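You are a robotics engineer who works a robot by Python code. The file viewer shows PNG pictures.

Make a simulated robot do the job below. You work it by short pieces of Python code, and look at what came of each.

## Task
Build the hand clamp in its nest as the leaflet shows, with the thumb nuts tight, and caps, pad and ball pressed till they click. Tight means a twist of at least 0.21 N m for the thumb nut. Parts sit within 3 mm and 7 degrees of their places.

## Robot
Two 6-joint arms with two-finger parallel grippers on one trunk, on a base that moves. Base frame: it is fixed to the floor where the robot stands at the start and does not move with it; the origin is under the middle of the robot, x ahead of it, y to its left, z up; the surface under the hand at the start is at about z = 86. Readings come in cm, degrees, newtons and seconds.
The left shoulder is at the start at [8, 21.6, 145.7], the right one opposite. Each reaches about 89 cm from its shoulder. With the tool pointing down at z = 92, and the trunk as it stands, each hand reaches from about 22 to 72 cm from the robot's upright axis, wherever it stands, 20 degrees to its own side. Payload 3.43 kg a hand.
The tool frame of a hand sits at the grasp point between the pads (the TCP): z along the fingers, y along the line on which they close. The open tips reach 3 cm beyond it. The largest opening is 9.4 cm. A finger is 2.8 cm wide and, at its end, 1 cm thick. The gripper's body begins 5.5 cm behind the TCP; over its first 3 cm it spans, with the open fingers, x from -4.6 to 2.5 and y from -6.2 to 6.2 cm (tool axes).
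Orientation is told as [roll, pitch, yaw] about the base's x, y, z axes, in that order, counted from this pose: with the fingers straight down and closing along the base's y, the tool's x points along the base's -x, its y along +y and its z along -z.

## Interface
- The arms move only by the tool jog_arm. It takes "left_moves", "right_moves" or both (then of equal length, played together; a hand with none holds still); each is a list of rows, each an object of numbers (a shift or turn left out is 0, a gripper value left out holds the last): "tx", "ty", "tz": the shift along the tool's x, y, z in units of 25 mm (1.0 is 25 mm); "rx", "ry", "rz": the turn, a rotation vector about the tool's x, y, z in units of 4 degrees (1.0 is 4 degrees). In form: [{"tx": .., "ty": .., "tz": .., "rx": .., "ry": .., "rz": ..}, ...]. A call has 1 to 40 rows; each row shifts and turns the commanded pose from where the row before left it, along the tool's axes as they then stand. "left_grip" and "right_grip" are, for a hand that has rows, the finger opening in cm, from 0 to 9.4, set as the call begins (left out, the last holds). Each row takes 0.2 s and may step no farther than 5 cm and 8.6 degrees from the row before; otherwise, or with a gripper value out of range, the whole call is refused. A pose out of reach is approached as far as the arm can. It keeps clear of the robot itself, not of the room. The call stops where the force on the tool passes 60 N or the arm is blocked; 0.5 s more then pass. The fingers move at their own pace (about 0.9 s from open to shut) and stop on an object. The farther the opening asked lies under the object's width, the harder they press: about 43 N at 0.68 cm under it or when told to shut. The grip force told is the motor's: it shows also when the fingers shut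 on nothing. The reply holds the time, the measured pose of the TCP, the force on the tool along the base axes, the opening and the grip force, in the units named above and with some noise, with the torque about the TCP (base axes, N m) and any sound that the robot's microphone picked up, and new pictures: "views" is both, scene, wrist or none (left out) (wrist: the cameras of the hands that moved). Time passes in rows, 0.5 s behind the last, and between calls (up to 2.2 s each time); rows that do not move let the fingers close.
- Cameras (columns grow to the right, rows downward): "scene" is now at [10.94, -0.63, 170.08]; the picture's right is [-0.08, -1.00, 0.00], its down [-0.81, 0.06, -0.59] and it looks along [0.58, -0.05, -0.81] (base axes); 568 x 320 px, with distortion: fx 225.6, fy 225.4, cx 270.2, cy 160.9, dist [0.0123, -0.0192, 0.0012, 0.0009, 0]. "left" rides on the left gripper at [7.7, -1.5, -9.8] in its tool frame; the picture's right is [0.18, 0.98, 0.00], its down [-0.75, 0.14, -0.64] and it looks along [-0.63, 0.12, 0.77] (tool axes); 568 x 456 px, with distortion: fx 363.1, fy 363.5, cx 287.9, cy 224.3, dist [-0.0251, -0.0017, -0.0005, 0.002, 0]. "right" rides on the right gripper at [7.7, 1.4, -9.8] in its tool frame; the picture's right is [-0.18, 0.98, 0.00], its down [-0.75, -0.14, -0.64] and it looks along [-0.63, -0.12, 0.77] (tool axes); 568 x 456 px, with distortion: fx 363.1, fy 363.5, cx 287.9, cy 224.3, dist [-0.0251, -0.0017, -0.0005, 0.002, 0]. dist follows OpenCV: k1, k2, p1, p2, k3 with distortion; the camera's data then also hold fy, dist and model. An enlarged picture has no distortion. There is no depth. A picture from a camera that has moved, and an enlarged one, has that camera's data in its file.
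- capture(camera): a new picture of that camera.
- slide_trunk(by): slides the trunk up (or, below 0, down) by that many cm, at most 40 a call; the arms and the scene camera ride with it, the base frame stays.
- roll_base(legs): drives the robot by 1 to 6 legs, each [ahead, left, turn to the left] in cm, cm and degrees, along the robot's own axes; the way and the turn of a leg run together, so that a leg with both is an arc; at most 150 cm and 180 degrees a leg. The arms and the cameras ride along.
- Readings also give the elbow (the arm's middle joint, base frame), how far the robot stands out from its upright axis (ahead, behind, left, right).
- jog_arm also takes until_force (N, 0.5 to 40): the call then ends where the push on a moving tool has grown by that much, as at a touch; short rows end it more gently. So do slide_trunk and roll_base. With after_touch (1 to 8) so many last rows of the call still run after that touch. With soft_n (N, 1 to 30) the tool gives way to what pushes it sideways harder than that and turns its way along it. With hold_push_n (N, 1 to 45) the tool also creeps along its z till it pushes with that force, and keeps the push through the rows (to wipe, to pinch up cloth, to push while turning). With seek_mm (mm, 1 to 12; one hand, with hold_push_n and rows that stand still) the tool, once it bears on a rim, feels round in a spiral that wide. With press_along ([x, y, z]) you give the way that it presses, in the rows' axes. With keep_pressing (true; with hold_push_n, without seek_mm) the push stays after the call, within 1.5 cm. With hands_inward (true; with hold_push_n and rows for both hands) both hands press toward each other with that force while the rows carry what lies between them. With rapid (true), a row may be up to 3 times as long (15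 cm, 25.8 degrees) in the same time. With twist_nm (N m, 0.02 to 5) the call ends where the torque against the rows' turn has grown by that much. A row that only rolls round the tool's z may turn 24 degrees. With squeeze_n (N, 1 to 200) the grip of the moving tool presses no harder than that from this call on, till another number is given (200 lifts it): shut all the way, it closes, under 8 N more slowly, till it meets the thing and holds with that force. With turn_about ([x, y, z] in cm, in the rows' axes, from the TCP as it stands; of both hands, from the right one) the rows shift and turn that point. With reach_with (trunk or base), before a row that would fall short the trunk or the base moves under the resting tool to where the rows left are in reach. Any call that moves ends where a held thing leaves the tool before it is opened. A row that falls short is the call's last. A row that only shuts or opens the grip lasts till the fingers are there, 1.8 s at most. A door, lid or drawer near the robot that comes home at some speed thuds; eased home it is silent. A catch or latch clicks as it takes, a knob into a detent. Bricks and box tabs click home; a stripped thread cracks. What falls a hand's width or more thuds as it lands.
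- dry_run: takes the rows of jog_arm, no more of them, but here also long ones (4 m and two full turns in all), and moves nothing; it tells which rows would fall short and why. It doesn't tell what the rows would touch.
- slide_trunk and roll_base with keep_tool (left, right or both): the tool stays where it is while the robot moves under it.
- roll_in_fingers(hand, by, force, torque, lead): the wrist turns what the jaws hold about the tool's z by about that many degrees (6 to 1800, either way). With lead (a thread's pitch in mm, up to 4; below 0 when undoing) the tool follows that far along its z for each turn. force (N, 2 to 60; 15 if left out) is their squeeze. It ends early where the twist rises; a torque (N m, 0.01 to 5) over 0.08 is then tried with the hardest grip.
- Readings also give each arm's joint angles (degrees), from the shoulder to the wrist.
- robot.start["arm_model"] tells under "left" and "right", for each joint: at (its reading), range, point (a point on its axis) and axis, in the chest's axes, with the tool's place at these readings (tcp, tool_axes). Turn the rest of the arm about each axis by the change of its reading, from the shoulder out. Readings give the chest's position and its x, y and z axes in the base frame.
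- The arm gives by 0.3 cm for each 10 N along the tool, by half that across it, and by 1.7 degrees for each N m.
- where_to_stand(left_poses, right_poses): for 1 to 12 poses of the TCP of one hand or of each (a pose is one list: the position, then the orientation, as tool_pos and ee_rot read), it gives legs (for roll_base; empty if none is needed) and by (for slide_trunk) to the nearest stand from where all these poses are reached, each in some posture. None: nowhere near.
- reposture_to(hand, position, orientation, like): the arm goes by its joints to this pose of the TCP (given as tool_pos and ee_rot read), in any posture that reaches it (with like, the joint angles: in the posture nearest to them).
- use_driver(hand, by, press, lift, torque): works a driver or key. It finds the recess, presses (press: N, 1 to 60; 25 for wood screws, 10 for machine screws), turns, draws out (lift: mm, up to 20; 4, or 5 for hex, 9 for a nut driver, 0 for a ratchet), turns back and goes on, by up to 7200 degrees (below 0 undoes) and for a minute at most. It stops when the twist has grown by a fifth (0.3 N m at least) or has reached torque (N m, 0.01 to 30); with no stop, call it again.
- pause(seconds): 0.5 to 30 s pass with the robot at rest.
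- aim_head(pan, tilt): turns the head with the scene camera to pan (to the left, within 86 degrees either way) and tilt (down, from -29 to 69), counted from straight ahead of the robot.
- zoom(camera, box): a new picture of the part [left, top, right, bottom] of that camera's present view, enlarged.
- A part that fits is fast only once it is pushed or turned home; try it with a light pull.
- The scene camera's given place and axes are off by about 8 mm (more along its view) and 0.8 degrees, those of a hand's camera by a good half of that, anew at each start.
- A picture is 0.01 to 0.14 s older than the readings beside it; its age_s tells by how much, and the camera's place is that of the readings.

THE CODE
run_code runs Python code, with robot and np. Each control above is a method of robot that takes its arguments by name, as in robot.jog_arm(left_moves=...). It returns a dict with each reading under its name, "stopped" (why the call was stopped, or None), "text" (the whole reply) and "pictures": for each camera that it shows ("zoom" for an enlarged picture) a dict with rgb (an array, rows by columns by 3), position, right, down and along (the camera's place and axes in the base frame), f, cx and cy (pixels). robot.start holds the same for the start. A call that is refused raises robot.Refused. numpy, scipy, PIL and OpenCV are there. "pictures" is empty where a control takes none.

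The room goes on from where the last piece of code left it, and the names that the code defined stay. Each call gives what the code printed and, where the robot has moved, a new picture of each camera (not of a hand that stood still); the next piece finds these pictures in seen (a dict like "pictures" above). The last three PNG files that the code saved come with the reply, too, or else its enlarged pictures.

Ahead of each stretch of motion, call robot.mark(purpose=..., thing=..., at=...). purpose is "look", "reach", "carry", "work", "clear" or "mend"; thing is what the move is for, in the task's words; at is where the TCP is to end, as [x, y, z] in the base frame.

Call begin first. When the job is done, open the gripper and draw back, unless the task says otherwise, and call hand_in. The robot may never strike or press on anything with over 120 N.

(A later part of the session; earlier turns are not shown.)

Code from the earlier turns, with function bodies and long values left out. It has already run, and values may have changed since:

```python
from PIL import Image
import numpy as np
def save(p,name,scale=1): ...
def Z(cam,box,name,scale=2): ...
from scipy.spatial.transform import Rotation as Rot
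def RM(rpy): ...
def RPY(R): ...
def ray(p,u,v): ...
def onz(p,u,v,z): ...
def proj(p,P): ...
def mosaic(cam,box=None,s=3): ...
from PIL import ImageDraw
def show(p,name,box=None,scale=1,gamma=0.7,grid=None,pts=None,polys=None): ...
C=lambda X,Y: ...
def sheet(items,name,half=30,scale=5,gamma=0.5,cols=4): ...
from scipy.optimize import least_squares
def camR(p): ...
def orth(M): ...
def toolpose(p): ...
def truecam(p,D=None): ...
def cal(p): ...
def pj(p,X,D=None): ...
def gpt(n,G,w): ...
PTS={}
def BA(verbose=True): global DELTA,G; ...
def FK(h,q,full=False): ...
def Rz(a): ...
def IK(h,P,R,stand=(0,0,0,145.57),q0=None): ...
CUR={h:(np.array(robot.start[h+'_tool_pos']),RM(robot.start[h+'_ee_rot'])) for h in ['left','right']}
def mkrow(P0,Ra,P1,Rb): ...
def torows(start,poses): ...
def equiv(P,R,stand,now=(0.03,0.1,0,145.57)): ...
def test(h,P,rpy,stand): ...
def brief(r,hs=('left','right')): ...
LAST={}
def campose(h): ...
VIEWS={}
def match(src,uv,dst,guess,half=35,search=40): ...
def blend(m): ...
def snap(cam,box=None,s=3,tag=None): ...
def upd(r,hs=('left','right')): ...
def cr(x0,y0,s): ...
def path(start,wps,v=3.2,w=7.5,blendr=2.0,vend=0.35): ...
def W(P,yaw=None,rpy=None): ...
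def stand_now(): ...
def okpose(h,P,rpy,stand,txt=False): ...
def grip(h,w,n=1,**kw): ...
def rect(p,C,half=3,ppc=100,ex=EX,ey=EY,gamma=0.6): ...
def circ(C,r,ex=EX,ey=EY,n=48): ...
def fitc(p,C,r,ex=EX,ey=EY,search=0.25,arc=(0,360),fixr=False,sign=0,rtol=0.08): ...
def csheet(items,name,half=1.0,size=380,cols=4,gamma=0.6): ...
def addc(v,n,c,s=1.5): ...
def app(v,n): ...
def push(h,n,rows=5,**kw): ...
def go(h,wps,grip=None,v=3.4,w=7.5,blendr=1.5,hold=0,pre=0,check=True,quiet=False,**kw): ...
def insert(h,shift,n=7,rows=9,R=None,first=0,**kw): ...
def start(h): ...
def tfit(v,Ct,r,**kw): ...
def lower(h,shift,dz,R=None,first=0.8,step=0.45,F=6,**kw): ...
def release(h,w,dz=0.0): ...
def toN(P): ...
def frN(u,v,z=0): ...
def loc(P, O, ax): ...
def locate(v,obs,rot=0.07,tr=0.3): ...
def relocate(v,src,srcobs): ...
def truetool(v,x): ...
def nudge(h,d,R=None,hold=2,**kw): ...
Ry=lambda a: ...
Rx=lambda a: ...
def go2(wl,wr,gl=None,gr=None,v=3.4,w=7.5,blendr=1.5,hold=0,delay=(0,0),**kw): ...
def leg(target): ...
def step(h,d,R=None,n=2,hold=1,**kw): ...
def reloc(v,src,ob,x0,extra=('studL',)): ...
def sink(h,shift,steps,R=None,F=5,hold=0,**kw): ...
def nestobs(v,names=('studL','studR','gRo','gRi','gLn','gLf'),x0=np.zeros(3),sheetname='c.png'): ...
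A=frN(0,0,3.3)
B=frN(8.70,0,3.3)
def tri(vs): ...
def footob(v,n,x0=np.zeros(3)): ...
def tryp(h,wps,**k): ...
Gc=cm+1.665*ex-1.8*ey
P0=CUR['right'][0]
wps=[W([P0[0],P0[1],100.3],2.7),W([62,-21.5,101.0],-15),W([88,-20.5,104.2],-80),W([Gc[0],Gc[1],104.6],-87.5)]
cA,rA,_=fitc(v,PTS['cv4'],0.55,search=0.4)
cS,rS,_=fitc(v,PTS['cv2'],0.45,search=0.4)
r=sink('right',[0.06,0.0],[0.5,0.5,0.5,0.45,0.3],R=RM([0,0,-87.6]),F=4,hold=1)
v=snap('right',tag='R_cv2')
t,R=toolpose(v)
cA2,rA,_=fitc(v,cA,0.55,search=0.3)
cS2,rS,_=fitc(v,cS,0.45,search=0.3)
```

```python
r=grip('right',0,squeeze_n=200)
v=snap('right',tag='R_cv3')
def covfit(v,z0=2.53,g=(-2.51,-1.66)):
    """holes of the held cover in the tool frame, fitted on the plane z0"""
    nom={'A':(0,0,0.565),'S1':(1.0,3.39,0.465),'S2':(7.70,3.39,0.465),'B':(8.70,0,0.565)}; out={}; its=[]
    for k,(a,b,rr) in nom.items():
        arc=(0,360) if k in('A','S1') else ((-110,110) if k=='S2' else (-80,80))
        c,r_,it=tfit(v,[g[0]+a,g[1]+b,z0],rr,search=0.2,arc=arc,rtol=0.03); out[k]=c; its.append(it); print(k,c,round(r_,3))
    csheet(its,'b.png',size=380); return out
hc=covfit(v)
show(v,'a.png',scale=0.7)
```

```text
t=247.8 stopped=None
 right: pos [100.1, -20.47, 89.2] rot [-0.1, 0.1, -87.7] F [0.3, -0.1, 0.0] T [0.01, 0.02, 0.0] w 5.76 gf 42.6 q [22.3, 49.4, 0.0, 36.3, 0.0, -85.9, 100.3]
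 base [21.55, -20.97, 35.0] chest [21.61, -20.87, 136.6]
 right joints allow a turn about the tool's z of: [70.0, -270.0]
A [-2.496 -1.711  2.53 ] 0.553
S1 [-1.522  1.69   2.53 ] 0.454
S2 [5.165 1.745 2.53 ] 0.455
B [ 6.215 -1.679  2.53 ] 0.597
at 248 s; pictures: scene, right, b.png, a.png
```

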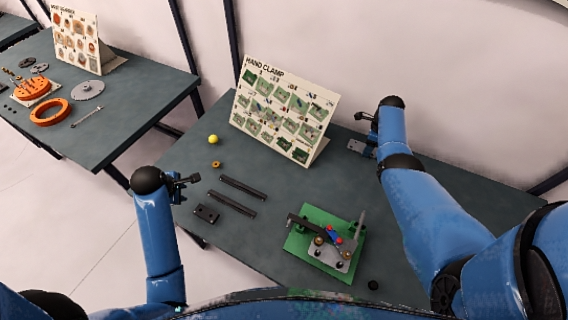

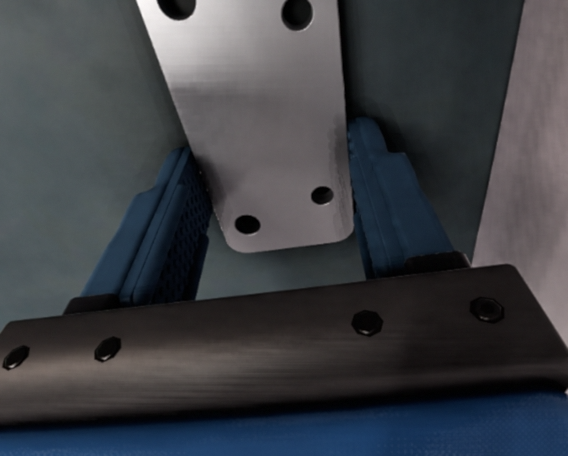

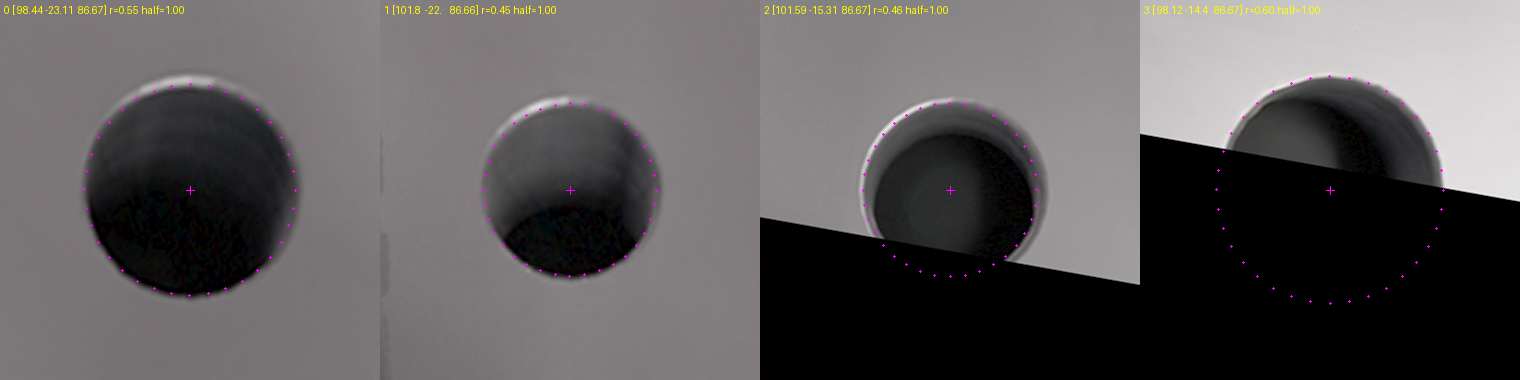

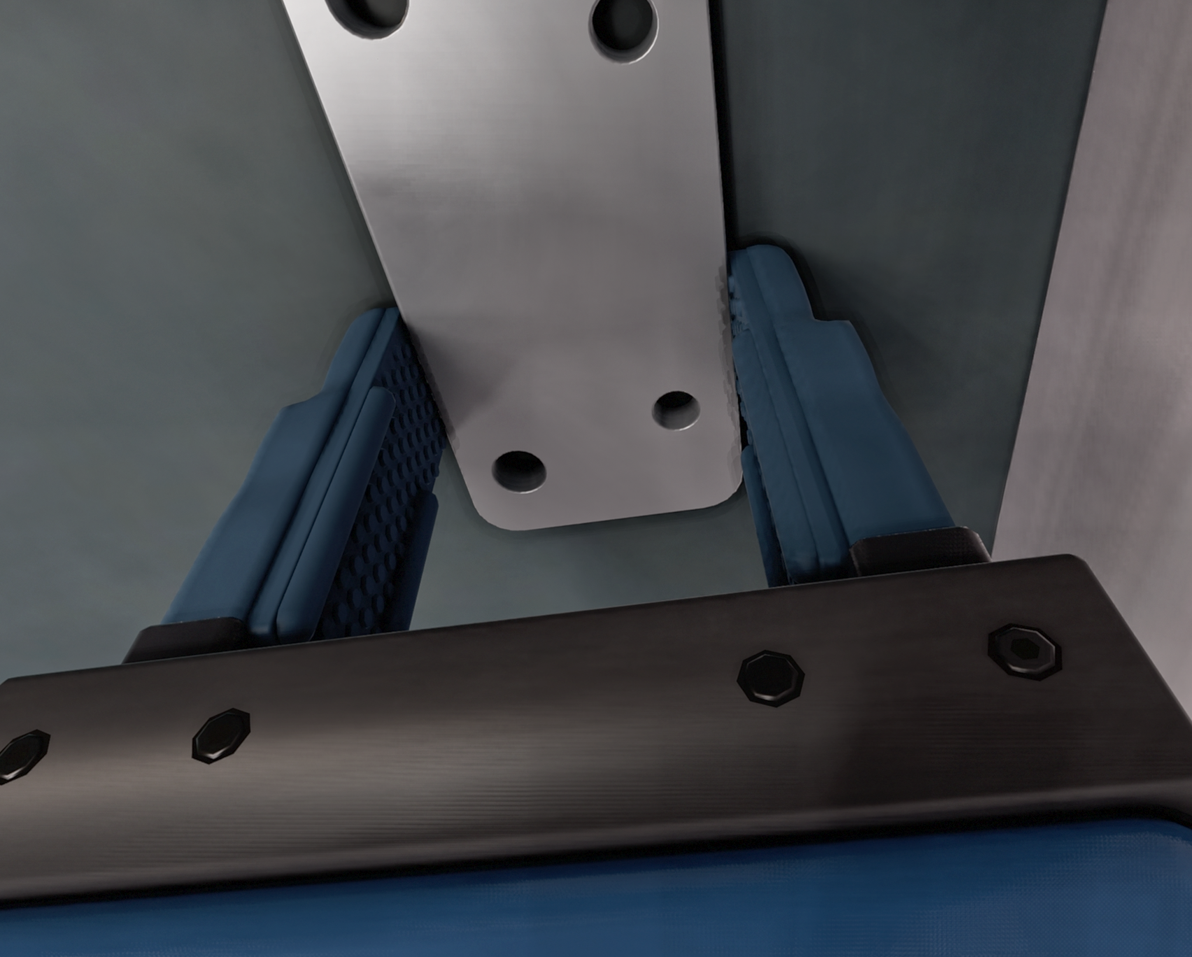

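```python
robot.mark(purpose="carry",thing="cover plate",at=[52.35,-20.6,95.15])
r=robot.slide_trunk(by=13.2); upd(r); brief(r,('right',))
v=snap('right',tag='R_cv4'); hc=covfit(v); print(robot.pause.__doc__ if 0 else '', LAST['right_contact_force'],LAST['right_torque'])
TG={'A':frN(0,0,4.71),'S1':PTS['studL'],'S2':PTS['studR'],'B':frN(8.70,0,4.71)}
def covpose(hc,keys=('A','S1','S2')):
    f=lambda p:np.concatenate([(np.r_[p[:2],0]+RM([0,0,p[2]])@hc[k]-TG[k])[:2] for k in keys])
    s=least_squares(f,[52.3,-20.6,92.6]); return s.x,s.fun
p,res=covpose(hc); print(p,res)
P0=CUR['right'][0]
wps=[W([P0[0]-6,P0[1],102.2],-75),W([74,-20,101.5],15),W([p[0]+1.5,p[1],100.6],90),W([p[0],p[1],100.4],p[2]),W([p[0],p[1],99.2],p[2])]
print(tryp('right',wps,blendr=1.0))
```

```text
t=250.0 stopped=None
 right: pos [100.25, -20.46, 102.31] rot [-0.2, 0.0, -87.7] F [0.1, 0.4, -1.6] T [-0.04, -0.01, -0.02] w 5.76 gf 42.7 q [22.3, 49.4, 0.0, 36.3, 0.0, -85.8, 100.4]
 base [21.55, -20.97, 35.0] chest [21.56, -20.82, 149.74]
A [-2.484 -1.719  2.53 ] 0.569
S1 [-1.514  1.68   2.53 ] 0.464
S2 [5.185 1.723 2.53 ] 0.481
B [ 6.215 -1.679  2.53 ] 0.595
 [0.1, 0.4, -1.6] [-0.04, -0.01, -0.02]
[ 52.322 -20.557  92.98 ] [ 0.004  0.002 -0.004 -0.007 -0.     0.006]
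every row is in reach
at 250 s; pictures: scene, right, left, b.png
```

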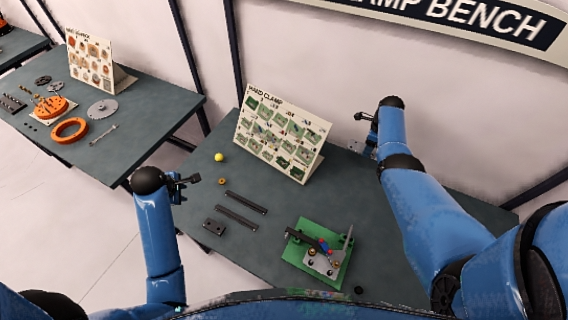

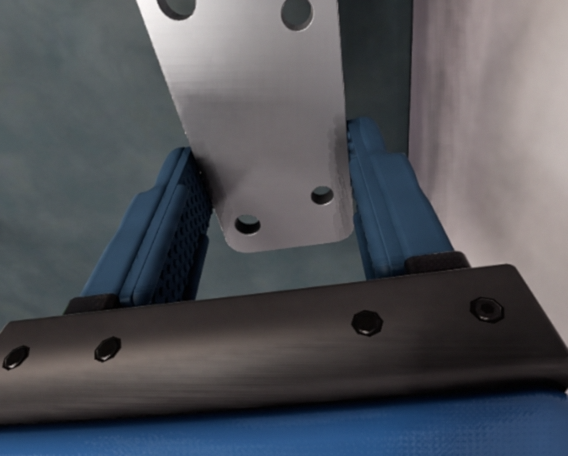

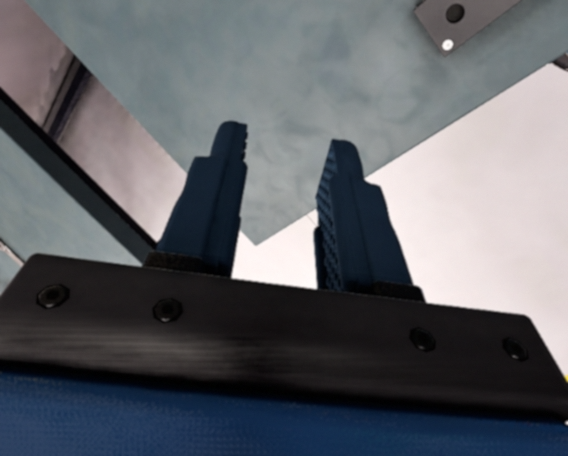

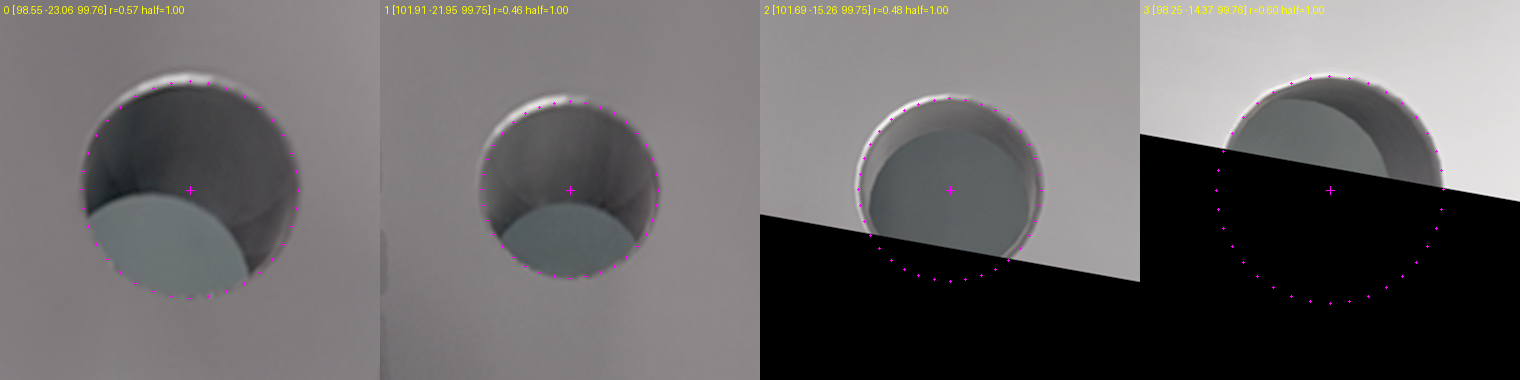

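```python
r=go('right',wps,hold=2,blendr=1.0)
v=snap('right',tag='R_cv5'); hc=covfit(v)
show(v,'a.png',pts=[pj(v,PTS[n]) for n in ('studL','studR','gRo','gRi','gLn','gLf','nestNL','nestNR')]+[pj(v,A),pj(v,B),pj(v,frN(1.46,4.6,3.5)),pj(v,frN(5.22,2.36,3.5))])
```

```text
t=255.9 stopped=None
 right: pos [52.21, -20.6, 99.16] rot [-0.3, 0.0, 93.4] F [0.6, 0.1, -1.0] T [0.01, -0.02, -0.01] w 5.76 gf 42.4 q [-13.8, -28.5, 0.0, 131.5, -0.2, -102.8, -44.6]
 base [21.55, -20.97, 35.0] chest [21.54, -20.82, 149.75]
 right joints allow a turn about the tool's z of: [210.0, -120.0]
 off [-0.129 -0.138 -0.034] [-0.028 -0.216  0.42 ] 29 rows
A [-2.5   -1.711  2.53 ] 0.564
S1 [-1.518  1.696  2.53 ] 0.477
S2 [5.173 1.731 2.53 ] 0.486
B [ 6.163 -1.692  2.53 ] 0.546
at 256 s; pictures: scene, right, b.png, a.png
```

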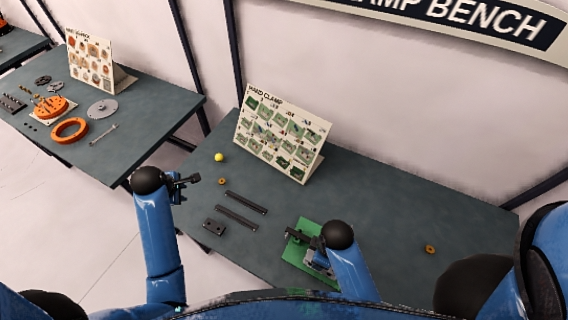

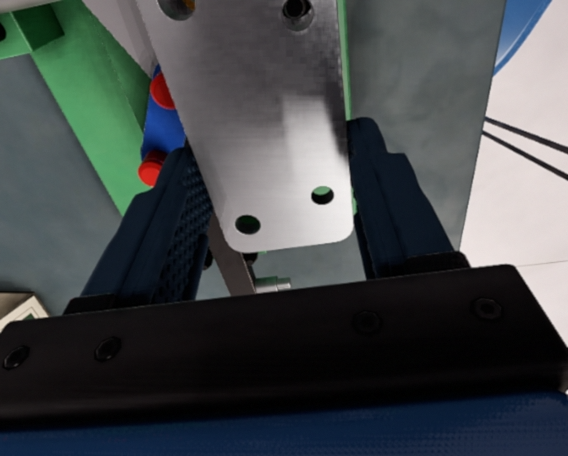

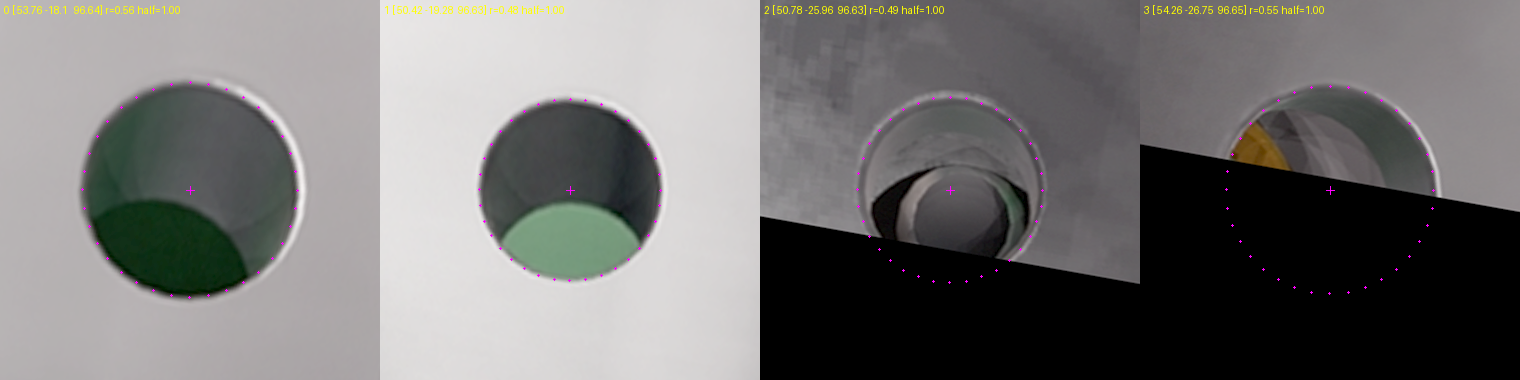

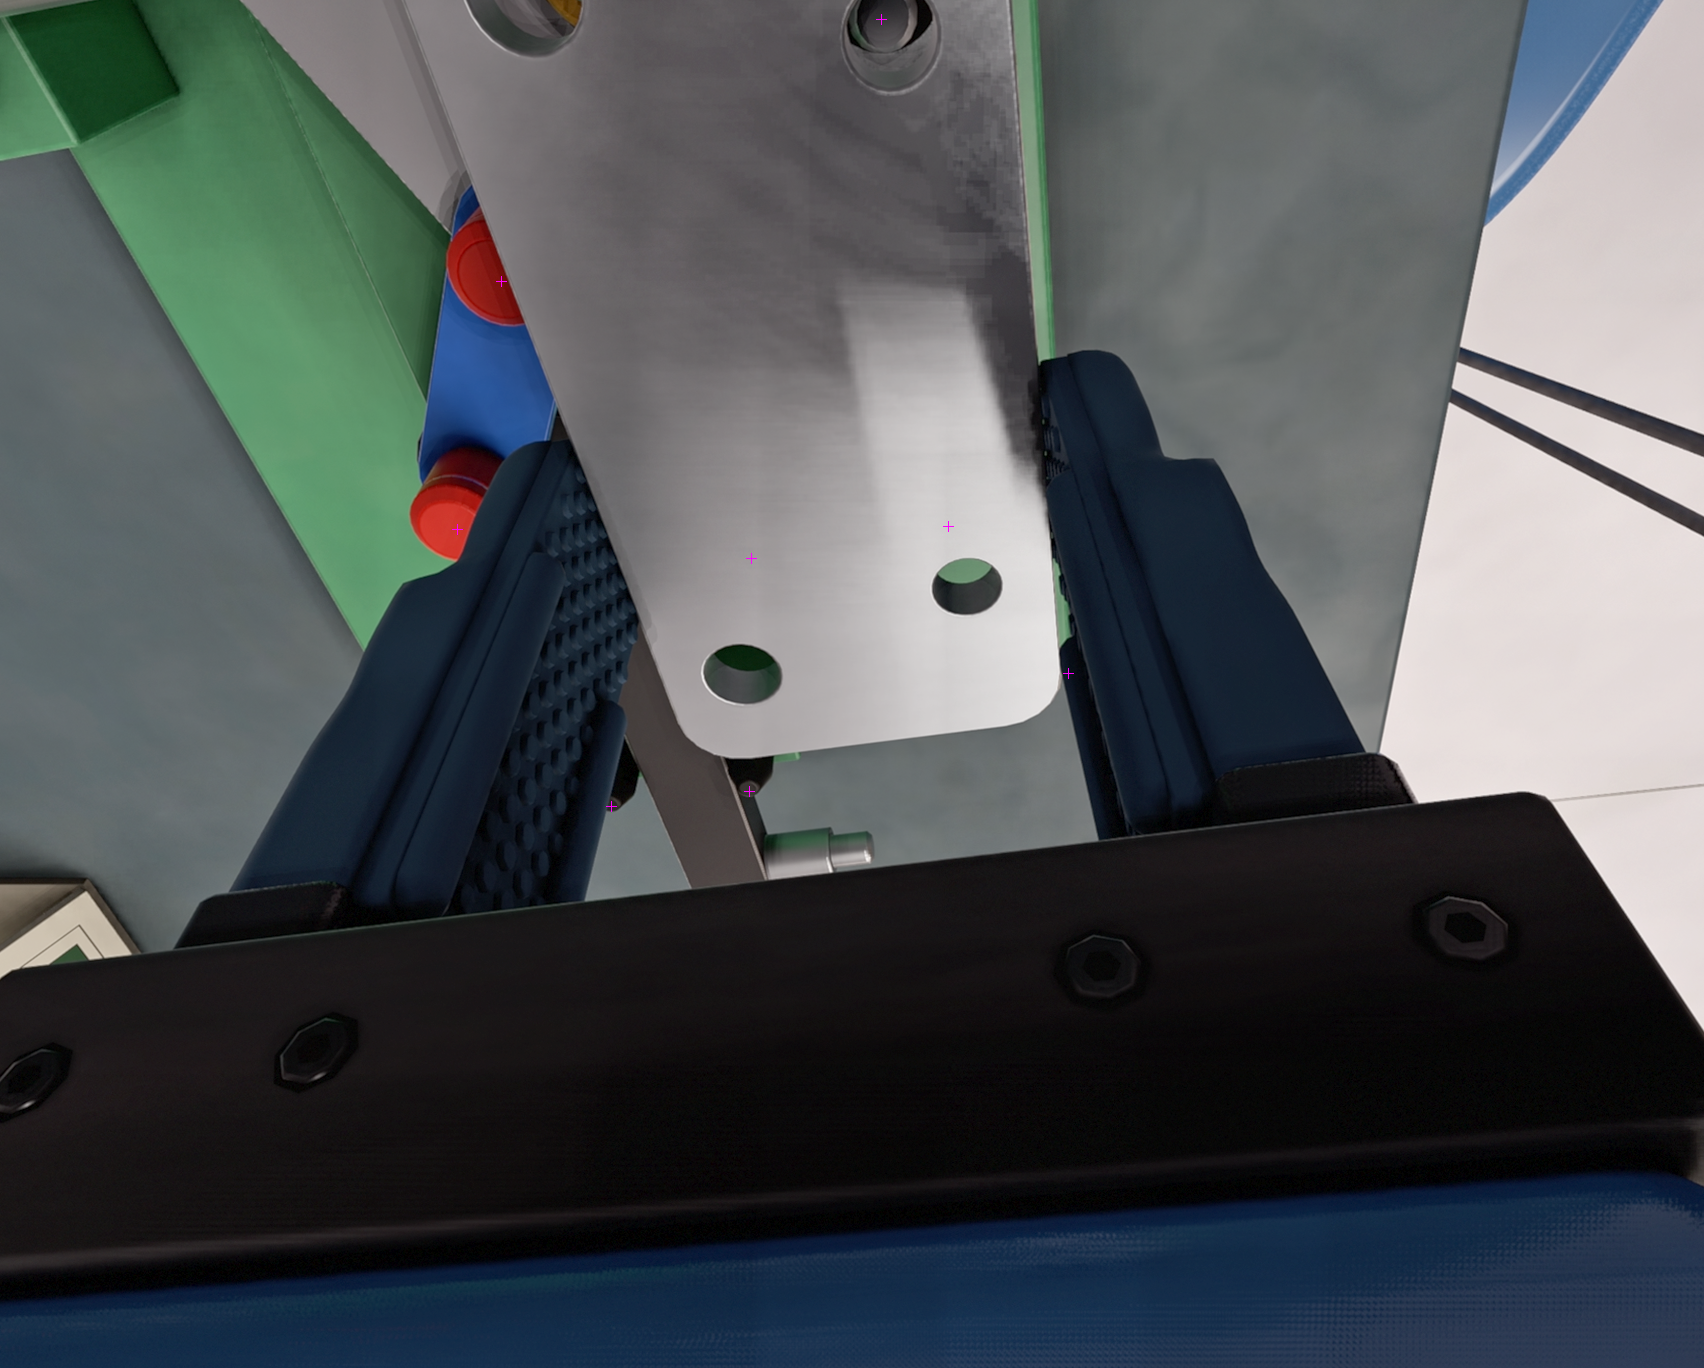

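```python
print(LAST['time_s'],CUR['right'][0],RPY(CUR['right'][1]))
v=VIEWS['R_cv5']
def covloc(v,hc,names=('gLn',)):
    c,r_,s=fitc(v,PTS['studR'],0.305,search=0.2,fixr=True,arc=(0,180)); ob=[(PTS['studR'],pj(v,c),1.5)]; it=[(v,c,r_)]
    for n in names:
        c,r_,s=fitc(v,PTS[n],0.19,search=0.25,fixr=True,sign=-1); ob.append((PTS[n],pj(v,c),2.0)); it.append((v,c,r_))
    csheet(it,'c.png',half=0.7,size=380)
    x,res=locate(v,ob,rot=0.1); t,R=truetool(v,x); print(x,res,RPY(R))
    E={}
    for k in ('A','S1','S2','B'):
        E[k]=t+R@(hc[k]+[0,0,0.7])-TG[k]; print(k,E[k])
    return E,x
hcm={'A':np.array([-2.51,-1.712,2.53]),'S1':np.array([-1.525,1.69,2.53]),'S2':np.array([5.173,1.73,2.53]),'B':np.array([6.19,-1.67,2.53])}
E,x=covloc(v,hcm,names=('gLn','gLf'))
```

```text
255.9 [ 52.193 -20.695  99.166] [-0.215  0.04  93.4  ]
[ 0.058 -0.009  0.112  0.022  0.019  0.168] [-0.999 -0.277  1.352  0.372  1.198  0.376] [-0.197  0.017 93.568]
A [-0.091 -0.104  1.236]
S1 [-0.089 -0.162  1.223]
S2 [-0.014 -0.145  1.228]
B [ 0.007 -0.099  1.238]
at 256 s; pictures: c.png
```

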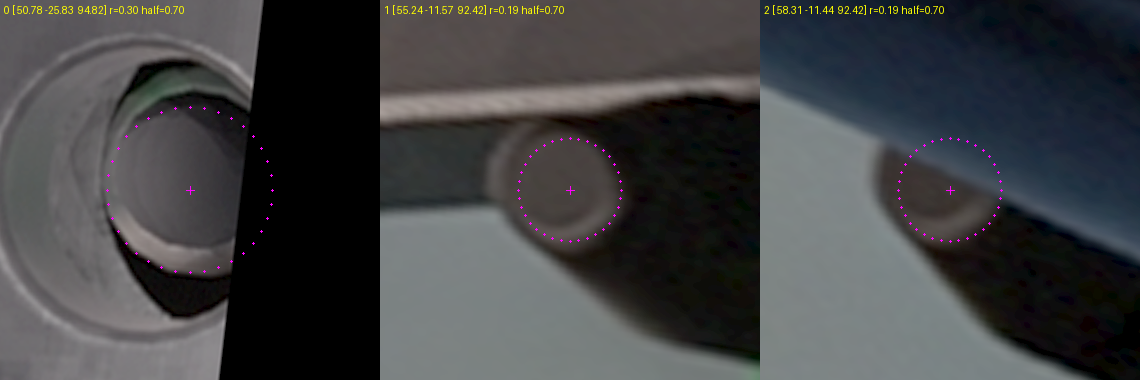

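```python
def covE(v,ob,hc):
    x,res=locate(v,ob,rot=0.1); t,R=truetool(v,x); print(x,res,RPY(R)); E={}
    for k in ('A','S1','S2','B'):
        E[k]=t+R@(hc[k]+[0,0,0.7])-TG[k]; print(k,E[k])
    return E,x
ob5=[(PTS['studR'],pj(v,[50.855,-25.83,94.82]),1.5),(PTS['gLn'],pj(v,[55.28,-11.53,92.42]),2),(PTS['gLf'],pj(v,[58.354,-11.396,92.42]),2.5)]
E,x=covE(v,ob5,hcm); x5=x
csheet([(v,np.array([50.855,-25.83,94.82]),0.29),(v,np.array([55.28,-11.53,92.42]),0.16)],'c.png',half=0.7)
```

```text
[-0.002 -0.009  0.087  0.012  0.012  0.097] [-0.583 -0.153  1.     0.292  0.629  0.155] [-0.203  0.027 93.497]
A [-0.147 -0.107  1.211]
S1 [-0.146 -0.161  1.198]
S2 [-0.08  -0.144  1.205]
B [-0.059 -0.103  1.215]
at 256 s; pictures: c.png
```

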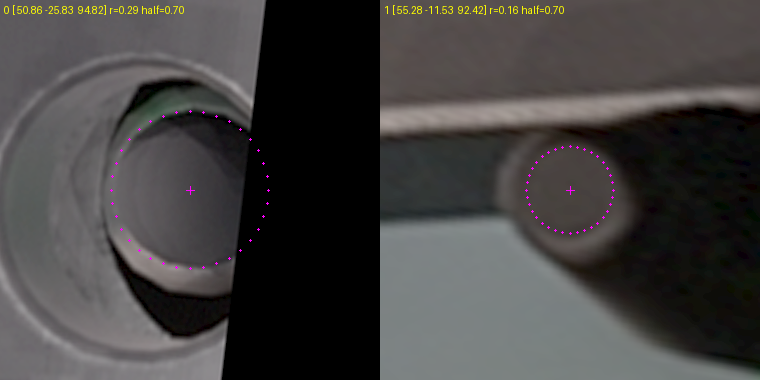

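```python
robot.mark(purpose="carry",thing="cover plate",at=[52.32,-20.56,95.2])
Rs=start('right')[1]; Rn=Rot.from_euler('z',-0.5,degrees=True).as_matrix()@Rs
r=step('right',[0.10,0.11,-0.85],R=Rn,n=2,hold=1)
v=snap('right',tag='R_cv6')
I,T=rect(v,PTS['studR'],0.7,300); d=ImageDraw.Draw(I)
def cross(items,name,half=0.7,size=420,gamma=0.6):
    out=Image.new('RGB',(len(items)*size,size))
    for i,(p,C,r_) in enumerate(items):
        I,T=rect(p,C,half,size/2/half,gamma=gamma); d=ImageDraw.Draw(I)
        for Q in circ(C,r_,n=24):
            x_,y_=T(Q); d.ellipse([x_-1,y_-1,x_+1,y_+1],fill=(255,0,255))
        x_,y_=T(C); d.line([x_-4,y_,x_+4,y_],fill=(255,0,255)); d.line([x_,y_-4,x_,y_+4],fill=(255,0,255)); out.paste(I,(i*size,0))
    out.save(name)
cross([(v,PTS['studR'],0.29),(v,PTS['gLn'],0.16),(v,PTS['gLf'],0.16)],'c.png')
v5=VIEWS['R_cv5']
so=[ob5[1],(frN(1.46,4.6,3.5)+[0.5,0,0],pj(v5,frN(1.46,4.6,3.5)+[0.5,0,0]-x5[:3]),3)]
show(v,'a.png',scale=0.8)
```

```text
t=256.6 stopped=None
 right: pos [52.36, -20.54, 98.32] rot [-0.2, 0.1, 92.8] F [0.2, 0.1, -2.1] T [0.03, -0.04, -0.01] w 5.76 gf 43.3 q [-13.5, -28.3, 0.0, 129.6, -0.1, -101.2, -44.3]
 base [21.55, -20.96, 35.0] chest [21.54, -20.82, 149.74]
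 right joints allow a turn about the tool's z of: [210.0, -120.0]
 moved [ 0.12   0.195 -0.914]
at 257 s; pictures: scene, right, c.png, a.png
```

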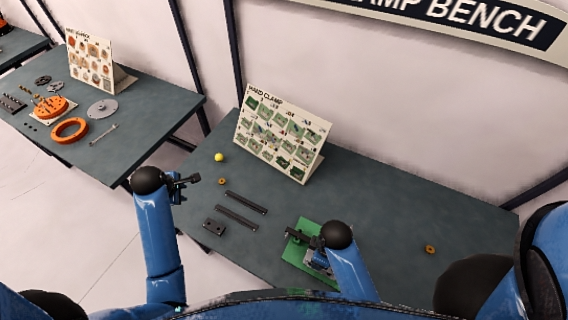

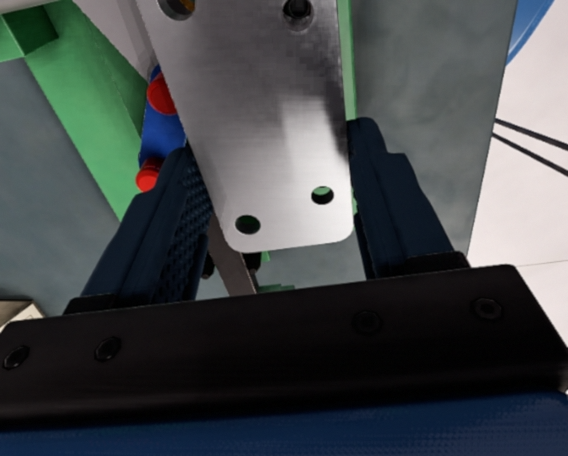

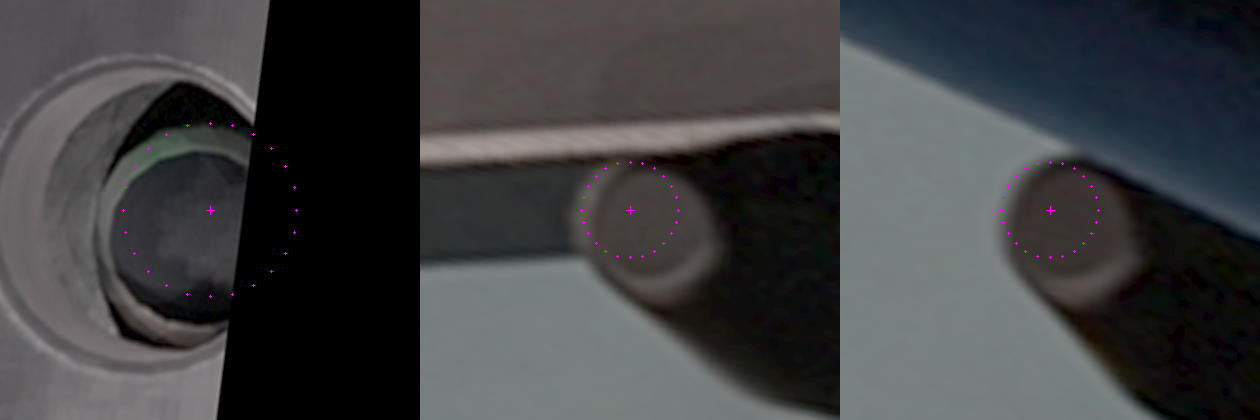

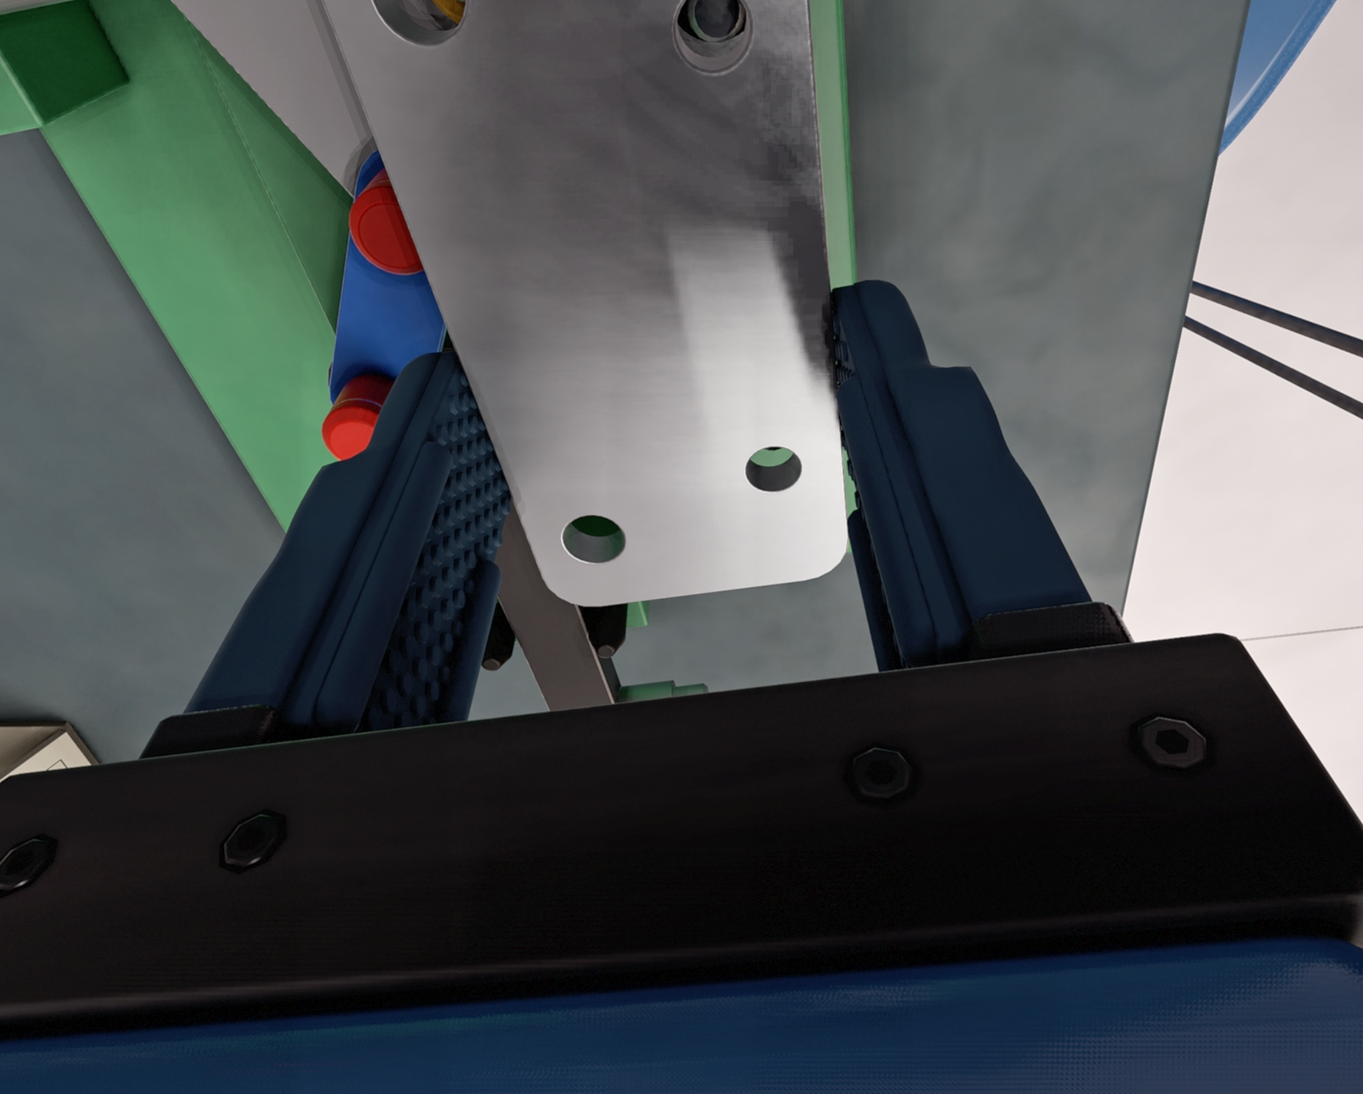

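```python
ob6=[(PTS['studR'],pj(v,PTS['studR']+[-0.093,0.043,0]),1.5),(PTS['gLn'],pj(v,PTS['gLn']+[-0.027,-0.043,0]),2),(PTS['gLf'],pj(v,PTS['gLf']+[-0.033,-0.043,0]),2)]
E,x=covE(v,ob6,hcm); x6=x
t,R=toolpose(v)
I,T=rect(v,t+R@(hcm['S1']+[0,0,0.7]),1.0,250,-R[:,0],R[:,1],0.6); d=ImageDraw.Draw(I)
for Q in circ(PTS['studL']-x[:3],0.305,n=24):
    uv=pj(v,Q); 
show(v,'a.png',box=[910,530,1030,640],scale=7,polys=[pj(v,circ(PTS['studL']-x[:3],0.3)),pj(v,circ(t+R@(hcm['S1']+[0,0,0.7]),0.45))])
```

```text
[ 0.071 -0.044  0.049  0.017  0.015  0.133] [-0.74  -0.204  0.944  0.336  1.004  0.212] [-0.166  0.    92.965]
A [0.068 0.041 0.258]
S1 [0.057 0.017 0.247]
S2 [0.062 0.031 0.25 ]
B [0.074 0.041 0.258]
at 257 s; pictures: a.png
```

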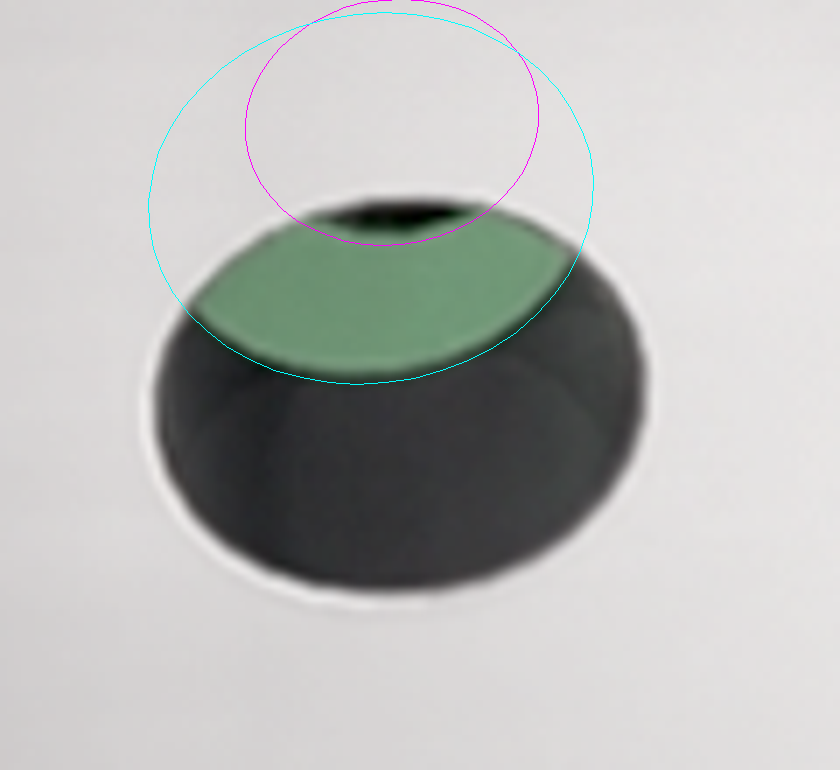

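```python
r=sink('right',[-0.055,-0.02],[0.1,0.15,0.2,0.4,0.4,0.3,0.15,0.15,0.15,0.3,0.3,0.3,0.25],F=7,hold=1)
v=snap('right',tag='R_cv7'); t,R=toolpose(v); print('cover bottom',toN(t+R@[0,0,3.23]))
show(v,'a.png',scale=0.8)
```

```text
t=260.1 stopped=stopped in row 14 (right hand): the force on the tool changed by as much as was asked; the commanded pose now lies on the row's line, as far along as the tool got
 right: pos [52.4, -20.64, 95.44] rot [-0.2, -0.1, 92.9] F [-0.1, -0.2, -1.3] T [0.03, 0.01, 0.0] w 5.76 gf 43.1 q [-13.6, -28.6, 0.0, 125.0, -0.1, -96.1, -44.3]
 base [21.55, -20.97, 35.0] chest [21.53, -20.86, 149.74]
 right joints allow a turn about the tool's z of: [210.0, -120.0] | stopped in row 14 (right hand): the force on the tool changed by as much as was asked; the commanded pose now lies on the row's line, as far along as the tool got
 now [ 52.308 -20.609  95.46 ] moved [-0.005 -0.109 -2.791]
cover bottom [ 2.535 -1.707  2.123]
at 260 s; pictures: scene, right, a.png
```

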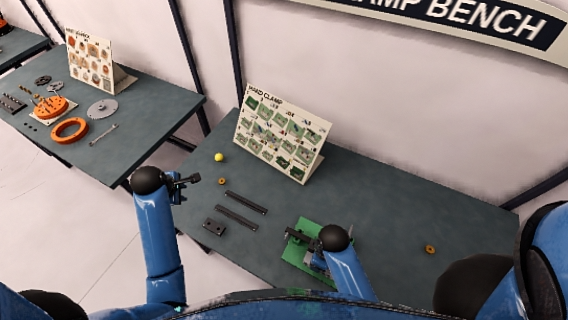

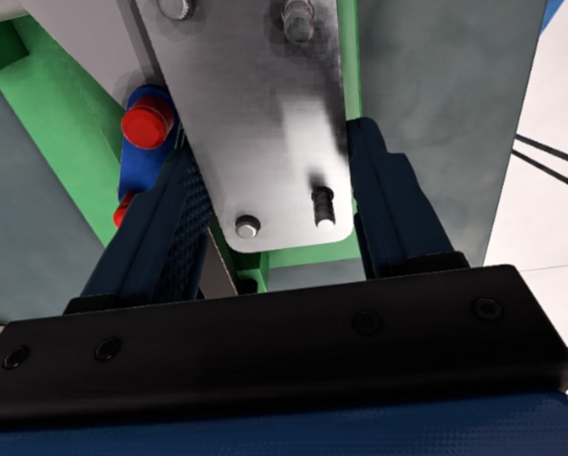

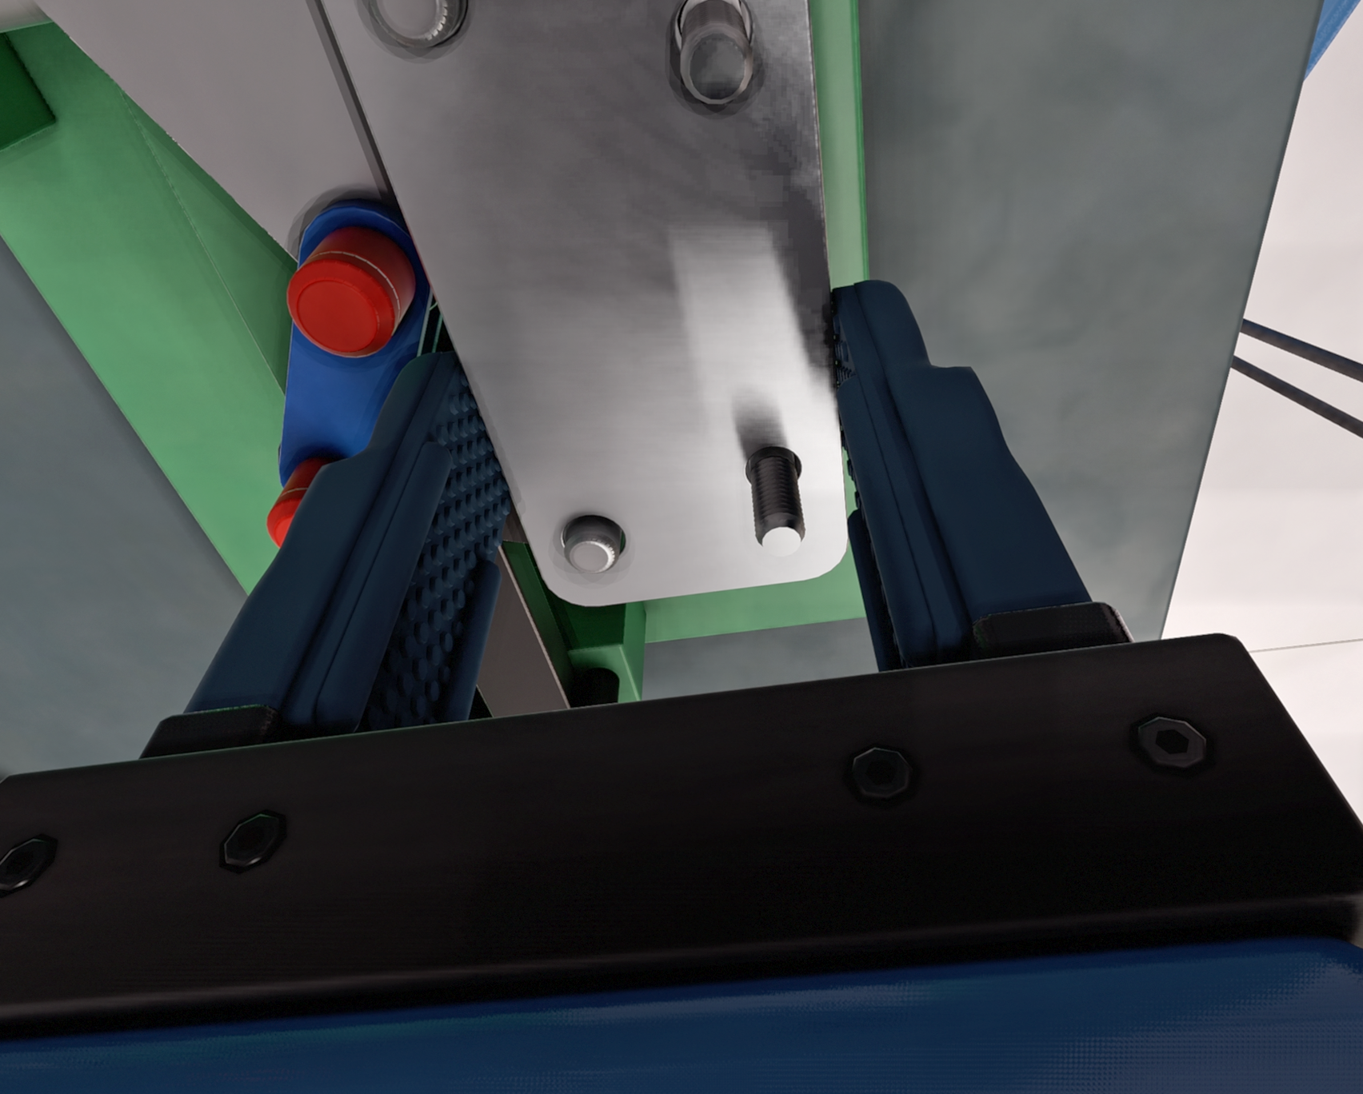

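```python
robot.mark(purpose="clear",thing="cover plate",at=[52.3,-20.6,99.5])
r=release('right',6.7)
v=snap('right',tag='R_cv8'); t,R=toolpose(v)
ob=nestobs(v,names=('studL','studR')); x,res=locate(v,ob); print(x,res)
show(v,'a.png',scale=0.8,polys=[pj(v,circ(np.r_[PTS['studL'][:2],90.107+2.575]-x[:3],0.48)),pj(v,circ(np.r_[PTS['studR'][:2],90.107+2.575]-x[:3],0.48)),pj(v,circ(frN(0,0,2.575)-x[:3],0.58)),pj(v,circ(frN(8.7,0,2.575)-x[:3],0.58))])
s=snap('scene',box=[400,230,460,275],s=6,tag='S_n2'); c,rr,_=fitc(s,PTS['nut2'],0.4,search=0.6,fixr=True); print(c)
show(s,'b.png',scale=2.5,pts=[pj(s,PTS['nut2'])])
```

```text
t=260.9 stopped=None
 right: pos [52.38, -20.63, 95.43] rot [-0.1, -0.1, 92.8] F [-0.6, -0.4, 0.6] T [-0.01, -0.01, -0.01] w 6.66 gf 0.1 q [-13.6, -28.6, 0.0, 124.9, -0.1, -96.1, -44.2]
 base [21.55, -20.97, 35.0] chest [21.49, -20.85, 149.82]
 right joints allow a turn about the tool's z of: [210.0, -120.0]
[ 0.02  -0.026  0.049 -0.     0.     0.034] [ 1.088 -0.13  -0.75   0.091]
[ 77.912 -55.204  87.311]
at 261 s; pictures: scene, right, c.png, a.png, b.png
```

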